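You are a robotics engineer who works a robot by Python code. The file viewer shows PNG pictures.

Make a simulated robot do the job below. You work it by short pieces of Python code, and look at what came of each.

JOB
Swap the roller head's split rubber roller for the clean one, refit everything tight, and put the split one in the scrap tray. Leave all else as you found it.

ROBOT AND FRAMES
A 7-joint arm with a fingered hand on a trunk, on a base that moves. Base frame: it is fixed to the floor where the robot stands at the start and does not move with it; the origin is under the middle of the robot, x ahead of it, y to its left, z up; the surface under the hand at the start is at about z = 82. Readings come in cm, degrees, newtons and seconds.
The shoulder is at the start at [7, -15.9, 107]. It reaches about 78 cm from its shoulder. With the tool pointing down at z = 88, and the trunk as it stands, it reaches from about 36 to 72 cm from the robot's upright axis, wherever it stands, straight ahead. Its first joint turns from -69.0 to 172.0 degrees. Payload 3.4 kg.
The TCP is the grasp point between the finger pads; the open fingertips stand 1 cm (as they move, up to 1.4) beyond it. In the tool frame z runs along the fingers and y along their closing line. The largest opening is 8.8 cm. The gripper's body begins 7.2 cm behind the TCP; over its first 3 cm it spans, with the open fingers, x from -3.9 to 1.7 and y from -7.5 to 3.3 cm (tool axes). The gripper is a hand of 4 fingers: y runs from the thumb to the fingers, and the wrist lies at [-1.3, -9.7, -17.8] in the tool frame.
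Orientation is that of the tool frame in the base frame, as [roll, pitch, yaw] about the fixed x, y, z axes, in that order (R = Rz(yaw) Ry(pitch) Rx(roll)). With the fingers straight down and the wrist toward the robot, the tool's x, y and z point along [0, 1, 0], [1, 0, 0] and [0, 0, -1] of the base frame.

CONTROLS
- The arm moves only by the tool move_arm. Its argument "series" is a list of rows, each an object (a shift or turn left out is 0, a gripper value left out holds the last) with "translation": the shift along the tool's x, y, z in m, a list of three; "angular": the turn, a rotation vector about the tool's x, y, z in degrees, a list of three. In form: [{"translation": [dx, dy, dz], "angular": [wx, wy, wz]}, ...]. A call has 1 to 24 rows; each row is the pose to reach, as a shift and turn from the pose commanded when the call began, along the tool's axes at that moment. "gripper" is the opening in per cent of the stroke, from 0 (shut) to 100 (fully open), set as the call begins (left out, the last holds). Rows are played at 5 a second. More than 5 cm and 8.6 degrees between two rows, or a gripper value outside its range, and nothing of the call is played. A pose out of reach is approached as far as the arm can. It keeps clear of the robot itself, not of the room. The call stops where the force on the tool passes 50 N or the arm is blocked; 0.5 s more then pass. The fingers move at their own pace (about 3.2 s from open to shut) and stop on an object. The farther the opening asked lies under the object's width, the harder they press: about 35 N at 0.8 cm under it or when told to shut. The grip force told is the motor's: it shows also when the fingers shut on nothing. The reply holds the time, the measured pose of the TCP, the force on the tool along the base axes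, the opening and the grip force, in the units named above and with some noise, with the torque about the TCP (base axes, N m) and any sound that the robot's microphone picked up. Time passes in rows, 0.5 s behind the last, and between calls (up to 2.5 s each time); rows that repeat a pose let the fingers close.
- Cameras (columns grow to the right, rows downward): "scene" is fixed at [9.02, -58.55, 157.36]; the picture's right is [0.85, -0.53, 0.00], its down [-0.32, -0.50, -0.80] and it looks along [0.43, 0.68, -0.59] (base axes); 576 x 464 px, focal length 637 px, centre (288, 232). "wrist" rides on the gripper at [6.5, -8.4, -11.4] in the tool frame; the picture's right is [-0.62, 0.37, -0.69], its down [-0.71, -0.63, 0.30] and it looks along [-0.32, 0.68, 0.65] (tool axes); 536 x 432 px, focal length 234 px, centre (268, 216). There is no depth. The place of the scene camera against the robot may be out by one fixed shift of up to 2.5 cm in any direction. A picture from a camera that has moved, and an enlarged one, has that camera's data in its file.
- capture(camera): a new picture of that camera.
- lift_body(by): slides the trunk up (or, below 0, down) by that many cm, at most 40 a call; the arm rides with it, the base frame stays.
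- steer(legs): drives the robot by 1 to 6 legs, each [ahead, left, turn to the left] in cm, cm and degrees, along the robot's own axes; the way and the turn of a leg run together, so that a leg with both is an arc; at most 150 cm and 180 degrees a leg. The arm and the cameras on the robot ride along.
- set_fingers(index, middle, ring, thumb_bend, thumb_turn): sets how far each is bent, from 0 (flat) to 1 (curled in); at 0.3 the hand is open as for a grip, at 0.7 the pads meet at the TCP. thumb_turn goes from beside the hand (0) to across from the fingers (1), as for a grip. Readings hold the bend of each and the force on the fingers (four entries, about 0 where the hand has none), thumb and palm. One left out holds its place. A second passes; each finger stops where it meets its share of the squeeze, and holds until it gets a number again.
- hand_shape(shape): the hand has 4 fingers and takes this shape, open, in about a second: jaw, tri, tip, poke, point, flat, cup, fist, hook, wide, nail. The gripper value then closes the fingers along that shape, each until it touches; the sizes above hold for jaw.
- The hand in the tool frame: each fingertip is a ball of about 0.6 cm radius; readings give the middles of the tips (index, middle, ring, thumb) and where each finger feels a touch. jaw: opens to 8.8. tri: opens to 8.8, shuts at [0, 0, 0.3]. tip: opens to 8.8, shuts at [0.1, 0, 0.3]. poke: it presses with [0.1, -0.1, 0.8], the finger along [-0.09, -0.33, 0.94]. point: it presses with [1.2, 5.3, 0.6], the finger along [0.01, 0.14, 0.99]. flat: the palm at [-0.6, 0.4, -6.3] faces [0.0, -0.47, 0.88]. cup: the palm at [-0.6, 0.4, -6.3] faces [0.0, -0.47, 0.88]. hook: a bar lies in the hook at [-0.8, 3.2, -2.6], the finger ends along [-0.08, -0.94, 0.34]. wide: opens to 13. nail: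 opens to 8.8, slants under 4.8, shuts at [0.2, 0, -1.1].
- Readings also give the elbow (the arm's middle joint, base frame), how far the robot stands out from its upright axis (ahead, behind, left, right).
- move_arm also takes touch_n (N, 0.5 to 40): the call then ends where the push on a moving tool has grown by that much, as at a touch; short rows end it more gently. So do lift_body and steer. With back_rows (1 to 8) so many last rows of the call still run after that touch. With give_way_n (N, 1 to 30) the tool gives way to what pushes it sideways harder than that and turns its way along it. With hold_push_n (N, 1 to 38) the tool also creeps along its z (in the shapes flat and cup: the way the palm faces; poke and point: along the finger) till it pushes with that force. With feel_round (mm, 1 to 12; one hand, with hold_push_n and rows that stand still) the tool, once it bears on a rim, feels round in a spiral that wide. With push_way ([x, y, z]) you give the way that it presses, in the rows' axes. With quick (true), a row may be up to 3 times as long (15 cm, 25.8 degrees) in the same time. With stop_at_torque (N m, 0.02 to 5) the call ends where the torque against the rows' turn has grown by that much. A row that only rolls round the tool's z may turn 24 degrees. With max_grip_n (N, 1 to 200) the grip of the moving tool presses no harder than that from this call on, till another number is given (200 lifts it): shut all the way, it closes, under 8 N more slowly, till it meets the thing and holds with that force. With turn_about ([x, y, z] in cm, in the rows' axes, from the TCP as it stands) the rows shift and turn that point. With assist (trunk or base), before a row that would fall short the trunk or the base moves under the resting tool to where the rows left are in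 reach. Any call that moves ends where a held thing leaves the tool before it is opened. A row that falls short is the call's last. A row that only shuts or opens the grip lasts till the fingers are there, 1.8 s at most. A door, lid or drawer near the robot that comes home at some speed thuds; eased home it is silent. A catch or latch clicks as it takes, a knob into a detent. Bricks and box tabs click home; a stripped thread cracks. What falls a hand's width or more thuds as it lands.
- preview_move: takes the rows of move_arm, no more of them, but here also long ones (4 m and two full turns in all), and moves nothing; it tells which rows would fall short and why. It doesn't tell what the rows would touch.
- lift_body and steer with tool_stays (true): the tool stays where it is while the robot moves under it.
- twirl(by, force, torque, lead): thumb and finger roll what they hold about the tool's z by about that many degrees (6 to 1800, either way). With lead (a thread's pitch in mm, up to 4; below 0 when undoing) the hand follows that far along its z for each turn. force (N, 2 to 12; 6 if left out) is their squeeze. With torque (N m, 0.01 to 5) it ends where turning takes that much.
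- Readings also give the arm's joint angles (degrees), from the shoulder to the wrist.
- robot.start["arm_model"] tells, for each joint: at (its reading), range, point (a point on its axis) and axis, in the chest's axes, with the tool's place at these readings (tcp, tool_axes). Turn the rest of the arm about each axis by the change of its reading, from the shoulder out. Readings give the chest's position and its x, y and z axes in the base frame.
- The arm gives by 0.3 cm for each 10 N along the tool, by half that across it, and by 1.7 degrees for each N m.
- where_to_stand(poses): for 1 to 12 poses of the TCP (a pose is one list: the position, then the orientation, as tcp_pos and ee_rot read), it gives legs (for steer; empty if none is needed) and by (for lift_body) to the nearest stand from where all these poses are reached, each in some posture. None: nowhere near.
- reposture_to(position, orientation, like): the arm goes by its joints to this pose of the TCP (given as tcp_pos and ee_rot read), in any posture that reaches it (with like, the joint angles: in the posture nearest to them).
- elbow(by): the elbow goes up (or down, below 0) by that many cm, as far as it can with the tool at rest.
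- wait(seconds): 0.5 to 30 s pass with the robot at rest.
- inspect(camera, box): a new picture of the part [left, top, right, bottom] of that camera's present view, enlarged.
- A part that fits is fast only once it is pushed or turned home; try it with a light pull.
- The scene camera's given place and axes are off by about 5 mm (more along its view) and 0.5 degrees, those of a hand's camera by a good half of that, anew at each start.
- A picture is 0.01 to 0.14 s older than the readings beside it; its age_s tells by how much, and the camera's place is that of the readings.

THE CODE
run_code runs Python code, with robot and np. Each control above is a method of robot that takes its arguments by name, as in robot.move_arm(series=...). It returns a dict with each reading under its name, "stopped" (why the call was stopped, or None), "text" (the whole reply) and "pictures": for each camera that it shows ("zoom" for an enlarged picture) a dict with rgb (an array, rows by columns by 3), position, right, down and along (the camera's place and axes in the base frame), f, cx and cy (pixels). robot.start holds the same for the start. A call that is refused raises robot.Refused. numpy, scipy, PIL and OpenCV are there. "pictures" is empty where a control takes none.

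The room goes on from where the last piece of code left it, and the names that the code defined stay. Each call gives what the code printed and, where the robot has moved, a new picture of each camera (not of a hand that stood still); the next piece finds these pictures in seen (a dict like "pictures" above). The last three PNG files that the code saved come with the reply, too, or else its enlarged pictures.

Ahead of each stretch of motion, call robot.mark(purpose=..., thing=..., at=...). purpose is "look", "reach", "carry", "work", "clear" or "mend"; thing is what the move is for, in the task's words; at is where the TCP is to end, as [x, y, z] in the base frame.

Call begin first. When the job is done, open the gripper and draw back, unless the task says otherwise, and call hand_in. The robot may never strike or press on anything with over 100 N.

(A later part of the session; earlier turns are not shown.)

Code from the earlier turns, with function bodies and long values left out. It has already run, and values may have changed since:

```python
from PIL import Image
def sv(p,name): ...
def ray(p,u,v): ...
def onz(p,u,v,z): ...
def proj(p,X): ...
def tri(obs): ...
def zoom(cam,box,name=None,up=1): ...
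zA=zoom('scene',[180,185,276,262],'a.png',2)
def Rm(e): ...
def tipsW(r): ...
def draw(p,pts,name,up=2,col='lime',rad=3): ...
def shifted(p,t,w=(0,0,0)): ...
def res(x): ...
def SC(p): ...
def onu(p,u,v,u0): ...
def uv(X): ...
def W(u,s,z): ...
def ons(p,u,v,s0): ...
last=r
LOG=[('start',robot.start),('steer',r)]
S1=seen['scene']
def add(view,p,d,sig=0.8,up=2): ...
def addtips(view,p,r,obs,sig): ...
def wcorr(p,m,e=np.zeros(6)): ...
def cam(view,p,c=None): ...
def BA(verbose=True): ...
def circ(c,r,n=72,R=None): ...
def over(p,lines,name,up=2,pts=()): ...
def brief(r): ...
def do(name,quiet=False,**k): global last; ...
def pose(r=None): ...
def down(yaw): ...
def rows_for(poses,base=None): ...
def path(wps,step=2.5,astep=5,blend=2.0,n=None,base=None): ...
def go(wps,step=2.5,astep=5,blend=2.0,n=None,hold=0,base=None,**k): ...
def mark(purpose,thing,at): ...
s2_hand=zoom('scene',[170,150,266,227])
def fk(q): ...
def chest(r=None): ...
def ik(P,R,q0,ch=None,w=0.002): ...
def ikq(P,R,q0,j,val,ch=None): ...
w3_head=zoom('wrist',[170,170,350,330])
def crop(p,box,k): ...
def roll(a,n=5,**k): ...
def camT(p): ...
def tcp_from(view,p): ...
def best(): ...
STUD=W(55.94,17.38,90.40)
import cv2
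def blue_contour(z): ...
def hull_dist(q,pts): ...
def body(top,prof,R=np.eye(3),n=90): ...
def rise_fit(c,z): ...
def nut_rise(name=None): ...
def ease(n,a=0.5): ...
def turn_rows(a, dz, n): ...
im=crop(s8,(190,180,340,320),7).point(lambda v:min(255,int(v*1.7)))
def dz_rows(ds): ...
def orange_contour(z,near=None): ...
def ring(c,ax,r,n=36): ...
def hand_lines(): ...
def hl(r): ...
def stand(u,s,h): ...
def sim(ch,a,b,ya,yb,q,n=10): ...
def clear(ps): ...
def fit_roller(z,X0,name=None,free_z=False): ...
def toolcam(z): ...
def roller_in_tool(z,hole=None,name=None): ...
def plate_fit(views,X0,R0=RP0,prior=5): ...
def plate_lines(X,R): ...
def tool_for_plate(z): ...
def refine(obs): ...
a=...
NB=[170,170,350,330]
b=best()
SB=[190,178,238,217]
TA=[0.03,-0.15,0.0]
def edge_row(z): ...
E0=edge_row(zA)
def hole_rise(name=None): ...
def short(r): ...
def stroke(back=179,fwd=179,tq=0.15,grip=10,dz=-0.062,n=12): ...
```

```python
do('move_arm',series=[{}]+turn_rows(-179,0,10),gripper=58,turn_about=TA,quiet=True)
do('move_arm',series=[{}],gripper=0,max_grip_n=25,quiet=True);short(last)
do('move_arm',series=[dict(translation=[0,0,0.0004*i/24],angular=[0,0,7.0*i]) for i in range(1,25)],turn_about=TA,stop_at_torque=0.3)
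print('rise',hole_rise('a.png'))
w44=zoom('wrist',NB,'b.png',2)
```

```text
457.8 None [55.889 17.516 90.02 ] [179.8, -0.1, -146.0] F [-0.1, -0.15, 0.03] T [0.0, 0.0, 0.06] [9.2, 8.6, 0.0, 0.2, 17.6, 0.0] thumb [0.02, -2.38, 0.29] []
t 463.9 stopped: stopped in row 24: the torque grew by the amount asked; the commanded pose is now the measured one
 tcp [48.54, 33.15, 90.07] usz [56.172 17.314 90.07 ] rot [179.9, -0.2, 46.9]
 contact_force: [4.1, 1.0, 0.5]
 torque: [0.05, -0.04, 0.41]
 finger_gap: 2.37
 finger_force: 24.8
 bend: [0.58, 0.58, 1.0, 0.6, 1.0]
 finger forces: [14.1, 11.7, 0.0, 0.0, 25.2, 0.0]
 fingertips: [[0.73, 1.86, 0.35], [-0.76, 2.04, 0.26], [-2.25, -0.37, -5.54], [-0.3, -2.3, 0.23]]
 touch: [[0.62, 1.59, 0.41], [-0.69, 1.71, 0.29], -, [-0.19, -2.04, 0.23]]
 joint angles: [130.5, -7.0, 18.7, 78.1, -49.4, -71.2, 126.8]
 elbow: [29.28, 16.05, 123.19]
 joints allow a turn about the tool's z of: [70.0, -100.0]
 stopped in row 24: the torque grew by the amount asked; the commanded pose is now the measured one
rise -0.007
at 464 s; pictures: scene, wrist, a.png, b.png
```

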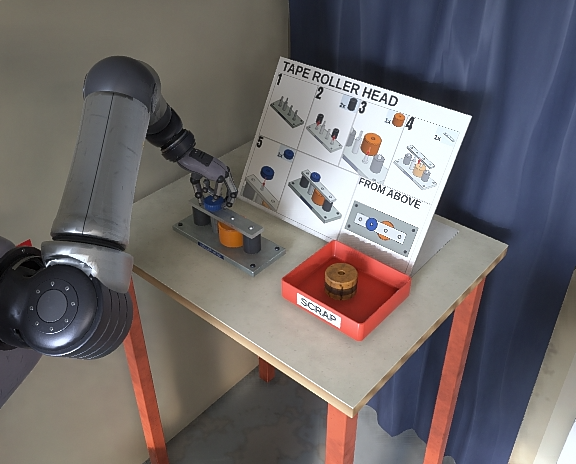

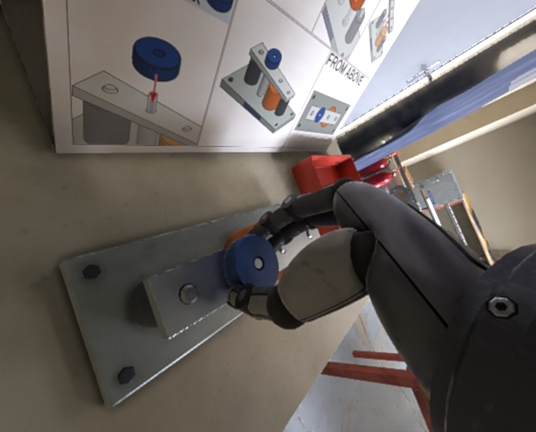

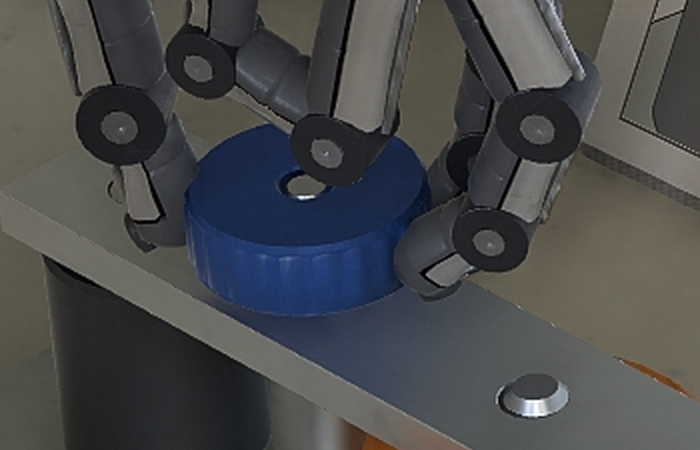

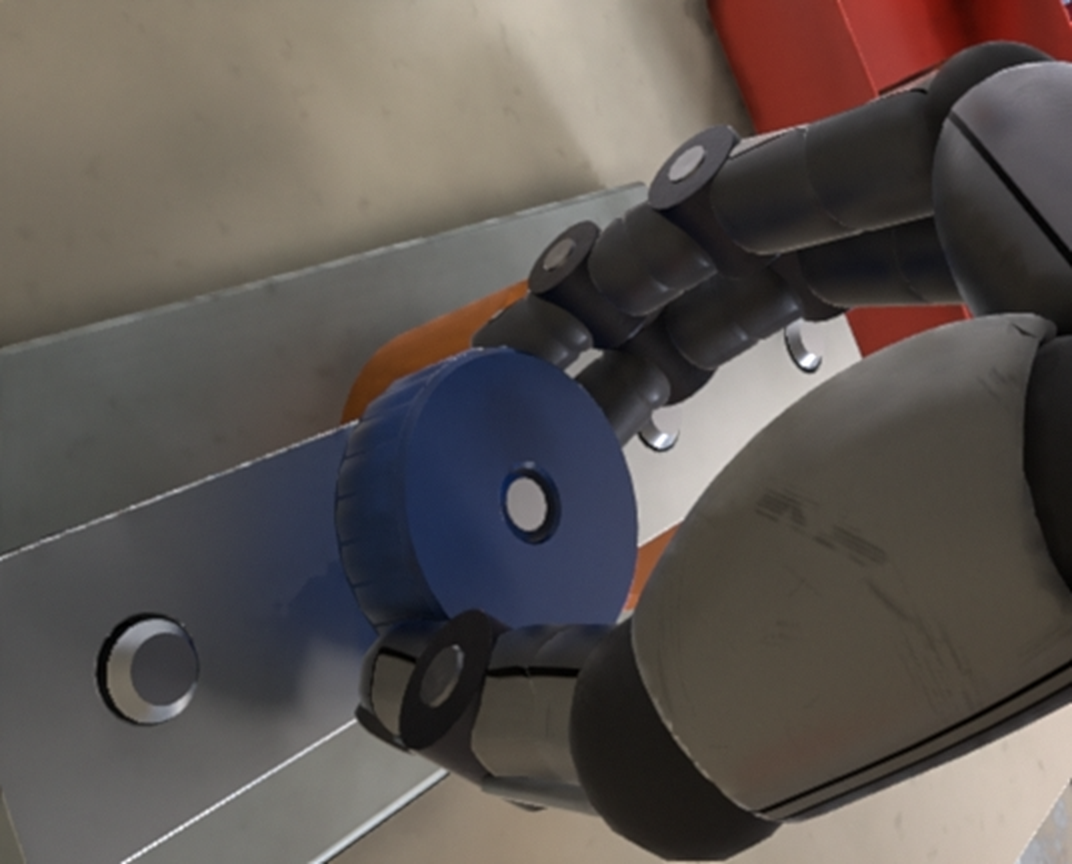

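```python
from scipy.ndimage import gaussian_filter,map_coordinates
def shift_y(A,B,box):
    x0,y0,x1,y1=box;Y,X=np.mgrid[y0:y1,x0:x1];A=gaussian_filter(A.astype(float),(1,1,0));B=gaussian_filter(B.astype(float),(1,1,0))
    def cost(d):
        c=0
        for k in range(3):
            a=map_coordinates(A[...,k],[Y-d/2,X-d*.046],order=3).ravel();b=map_coordinates(B[...,k],[Y+d/2,X+d*.046],order=3).ravel()
            M=np.stack([b,np.ones_like(b),X.ravel()-X.mean(),Y.ravel()-Y.mean()],1);c+=np.sum((a-M@np.linalg.lstsq(M,a,rcond=None)[0])**2)
        return c
    ds=np.arange(-1,1.01,.25);cs=[cost(d) for d in ds];k=int(np.clip(np.argmin(cs),1,7));p=np.polyfit(ds[k-1:k+2],cs[k-1:k+2],2);return -p[1]/2/p[0]
for ref,box,o in[(zA,[180,185,276,262],(0,0)),(s2_hand,[170,150,266,227],(60,210))]:
    z=zoom('scene',box)
    print({n:round(shift_y(ref['rgb'],z['rgb'],(b[0]+o[0],b[1]+o[1],b[2]+o[0],b[3]+o[1]))/26.8/0.125*360) for n,b in dict(bottom=(180,152,225,162),bottomL=(155,143,180,158),topL=(155,63,172,77),front=(185,118,225,126),plate=(400,285,440,325),plate2=(455,260,500,300)).items()})
a=crop(w3_head,(230,215,290,275),8);b=crop(w44,(234,221,294,281),8)
im=Image.new('RGB',(960,480));im.paste(a,(0,0));im.paste(b,(480,0));im.point(lambda v:min(255,int(v*1.6))).save('a.png')
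```

```text
{'bottom': 6, 'bottomL': -54, 'topL': 47, 'front': 44, 'plate': 220, 'plate2': -89}
code64:11: RuntimeWarning: invalid value encountered in scalar divide
  ds=np.arange(-1,1.01,.25);cs=[cost(d) for d in ds];k=int(np.clip(np.argmin(cs),1,7));p=np.polyfit(ds[k-1:k+2],cs[k-1:k+2],2);return -p[1]/2/p[0]
Traceback (most recent call last):
  File "code64", line 14, in <module>
    print({n:round(shift_y(ref['rgb'],z['rgb'],(b[0]+o[0],b[1]+o[1],b[2]+o[0],b[3]+o[1]))/26.8/0.125*360) for n,b in dict(bottom=(180,152,225,162),bottomL=(155,143,180,158),topL=(155,63,172,77),front=(185,118,225,126),plate=(400,285,440,325),plate2=(455,260,500,300)).items()})
             ~~~~~^^^^^^^^^^^^^^^^^^^^^^^^^^^^^^^^^^^^^^^^^^^^^^^^^^^^^^^^^^^^^^^^^^^^^^^^^^^^^^^^^^^^^^^
ValueError: cannot convert float NaN to integer
at 464 s; pictures: 285_zoom.png, 286_zoom.png
```

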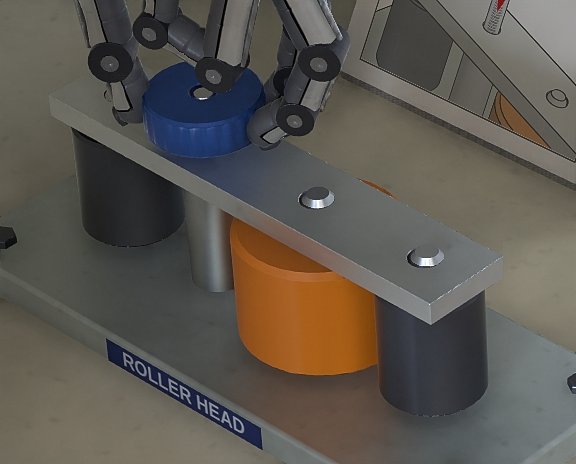

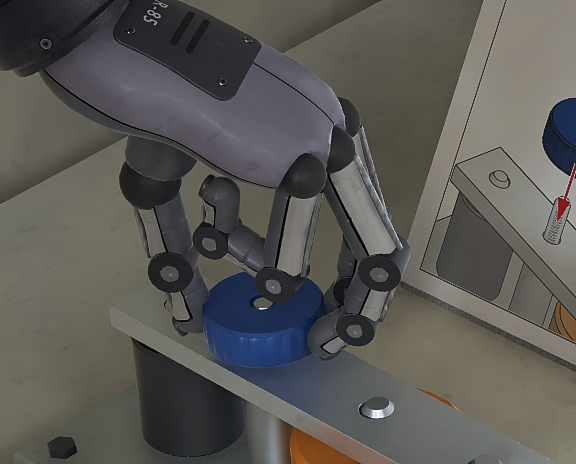

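```python
mark('work','thumb nut of the roller head',pose()[0])
sA=zoom('scene',SB)
do('move_arm',series=[dict(angular=[0,0,1.0*i]) for i in range(1,11)],turn_about=TA,stop_at_torque=0.15)
sB=zoom('scene',SB)
im=Image.new('RGB',(900,700));im.paste(crop(sA,(140,290,440,405),3),(0,0));im.paste(crop(sB,(140,290,440,405),3),(0,350));im.point(lambda v:min(255,int(v*1.7))).save('a.png')
```

```text
t 466.3 stopped: None
 tcp [48.59, 33.06, 90.0] usz [56.193 17.213 90.   ] rot [-180.0, -0.3, 37.6]
 contact_force: [7.0, 1.7, -0.1]
 torque: [-0.04, -0.05, 0.54]
 finger_gap: 2.37
 finger_force: 25.1
 bend: [0.58, 0.58, 1.0, 0.6, 1.0]
 finger forces: [14.3, 14.0, 0.1, 0.0, 22.5, 0.0]
 fingertips: [[0.63, 1.8, 0.3], [-0.76, 2.04, 0.26], [-2.25, -0.37, -5.54], [-0.07, -2.29, 0.18]]
 touch: [[0.61, 1.55, 0.33], [-0.67, 1.76, 0.31], -, [-0.12, -1.96, 0.28]]
 joint angles: [127.8, -8.1, 17.6, 72.3, -44.7, -76.9, 130.8]
 elbow: [29.55, 16.98, 121.9]
 joints allow a turn about the tool's z of: [60.0, -110.0]
at 466 s; pictures: scene, wrist, a.png
```

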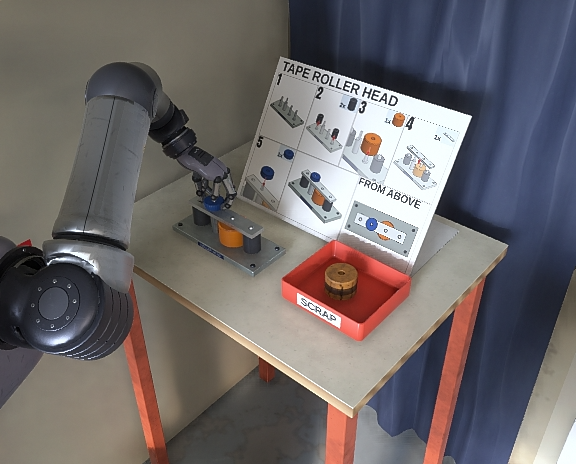

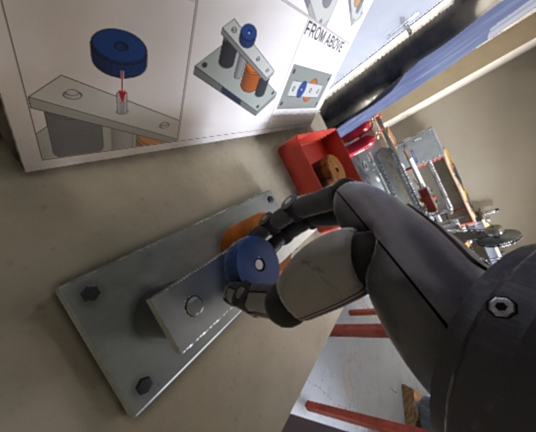

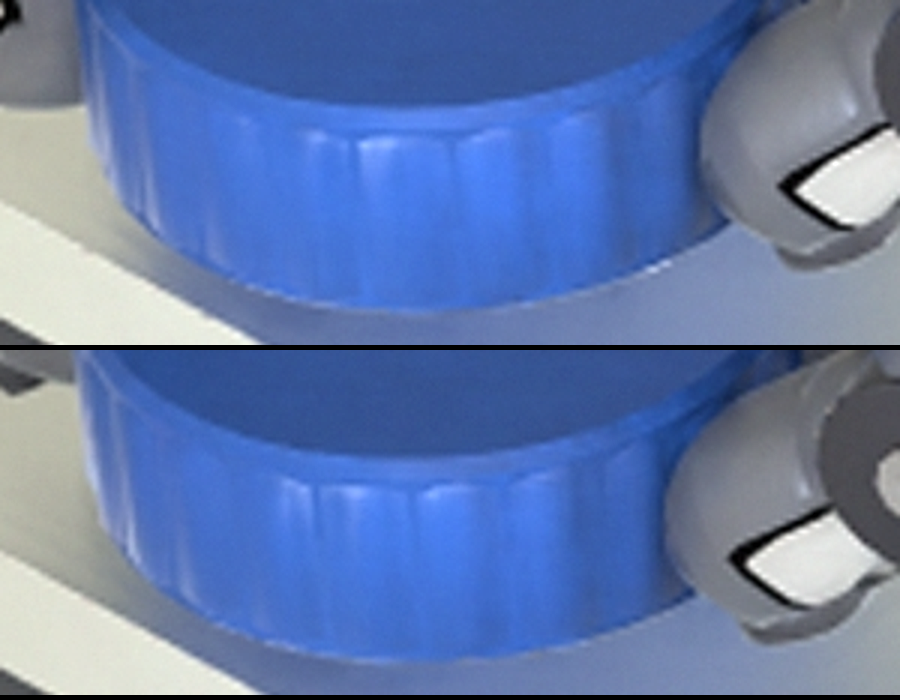

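```python
END=W(48,19,101)
mark('clear','thumb nut of the roller head',END)
do('move_arm',series=[{}],gripper=62,max_grip_n=200,quiet=True);print(last['finger_gap'],last['finger forces'])
assert max(last['finger forces'])<1
b=best()
go([(b[0]+[0,0,5],b[1]),(END,down(75))],step=2.5,base=b,blend=3,gripper=100)
zF=zoom('scene',[160,170,300,290],'a.png',2)
zG=zoom('scene',[270,230,420,350],'b.png',1)
Sf=robot.capture(camera='scene')['pictures']['scene']
Image.fromarray((0.5*Sf['rgb']+0.5*S1['rgb']).astype(np.uint8)).crop((150,40,520,420)).resize((925,950),Image.LANCZOS).save('c.png')
print([(r['t'],l) for n,r in LOG for l in r['text'].split('\n') if any(w in l.lower() for w in('sound','thud','click','crack','heard'))])
```

```text
5.64 [0.0, 0.1, 0.0, 0.0, 0.0, 0.0]
t 472.0 stopped: None
 tcp [39.97, 32.55, 101.1] usz [ 47.808  19.275 101.1  ] rot [180.0, 0.2, 73.1]
 contact_force: [-0.4, -0.4, 0.3]
 torque: [-0.01, -0.01, -0.02]
 finger_gap: 8.27
 finger_force: 0.0
 bend: [0.31, 0.3, 0.95, 0.34, 0.98]
 finger forces: [0.0, 0.1, 0.0, 0.1, 0.0, 0.0]
 fingertips: [[0.71, 4.8, 0.31], [-0.73, 5.02, 0.32], [-2.06, -0.48, -4.5], [-0.12, -5.02, 0.09]]
 joint angles: [156.2, -2.0, 31.0, 100.3, -52.8, -67.6, 112.7]
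 elbow: [23.47, 8.92, 131.58]
 joints allow a turn about the tool's z of: [100.0, -250.0]
[]
at 472 s; pictures: scene, wrist, a.png, b.png, c.png
```

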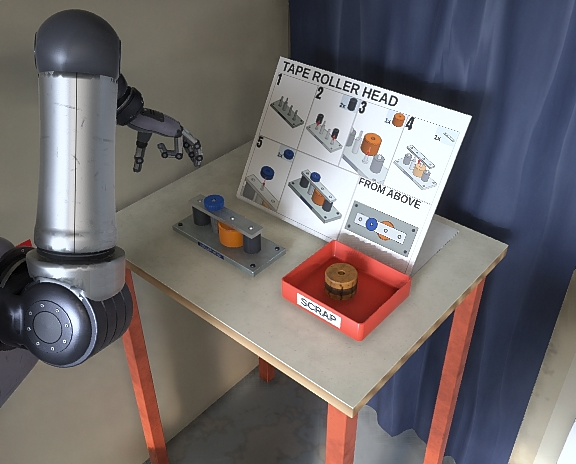

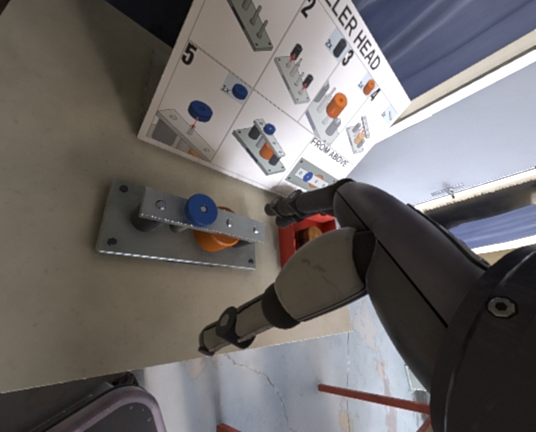

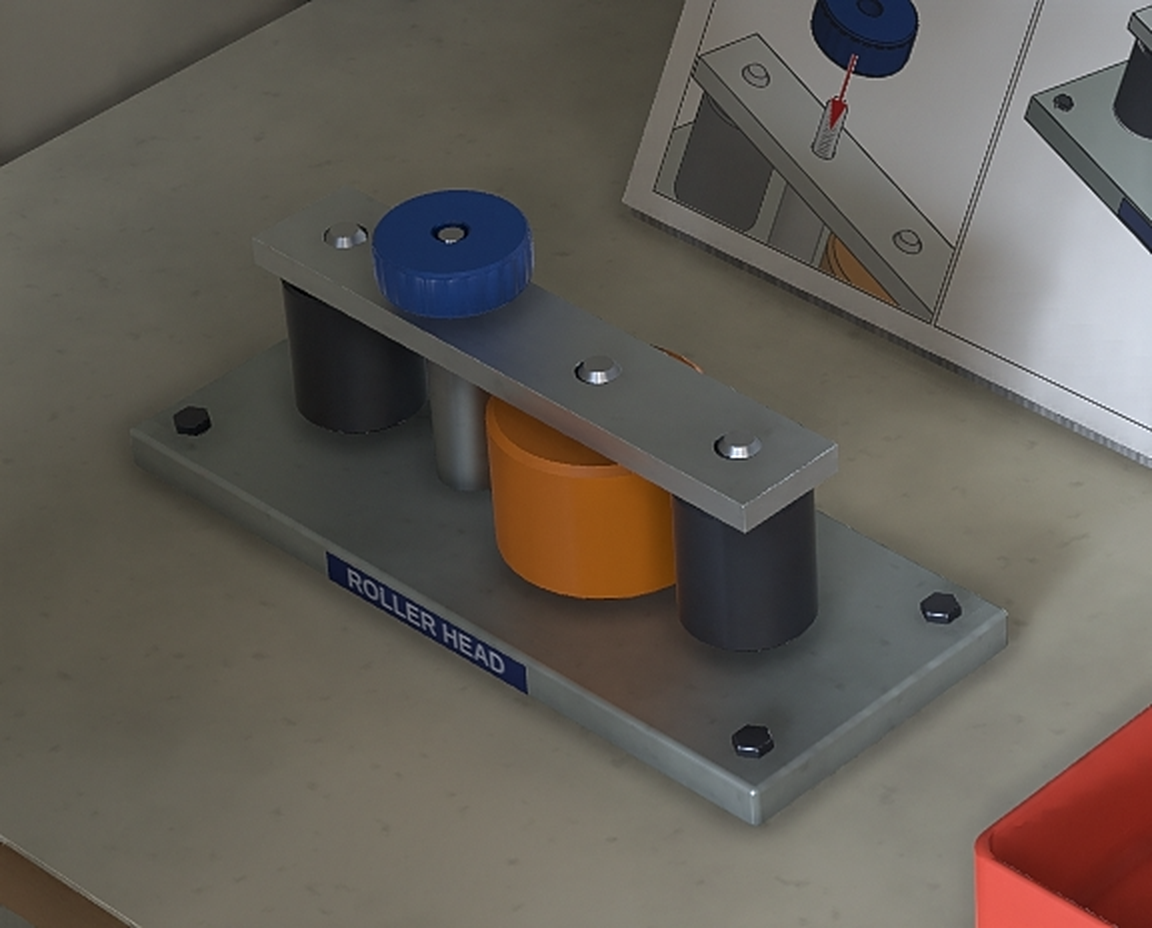

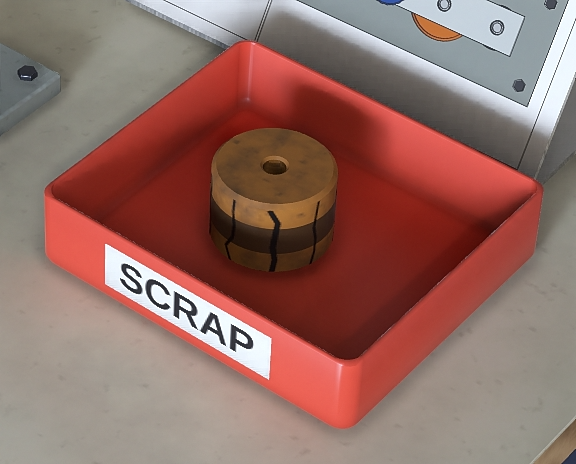

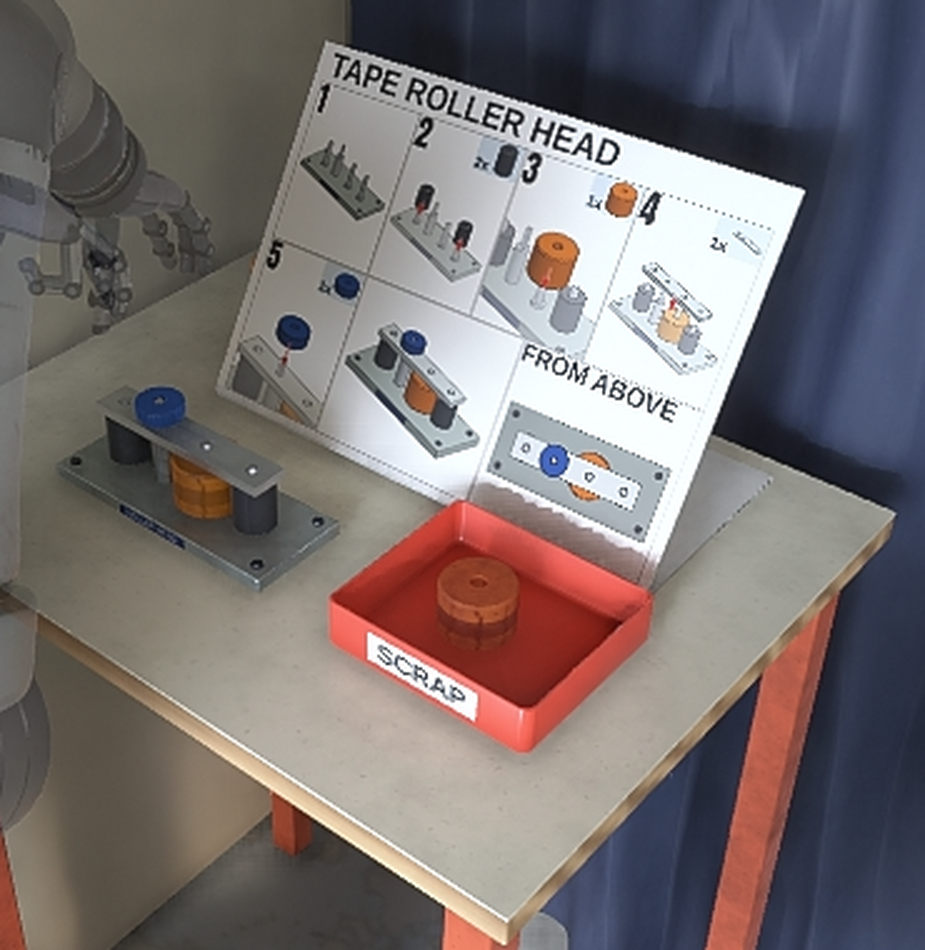

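Request:
hand_in()

```text
Handed in.
```

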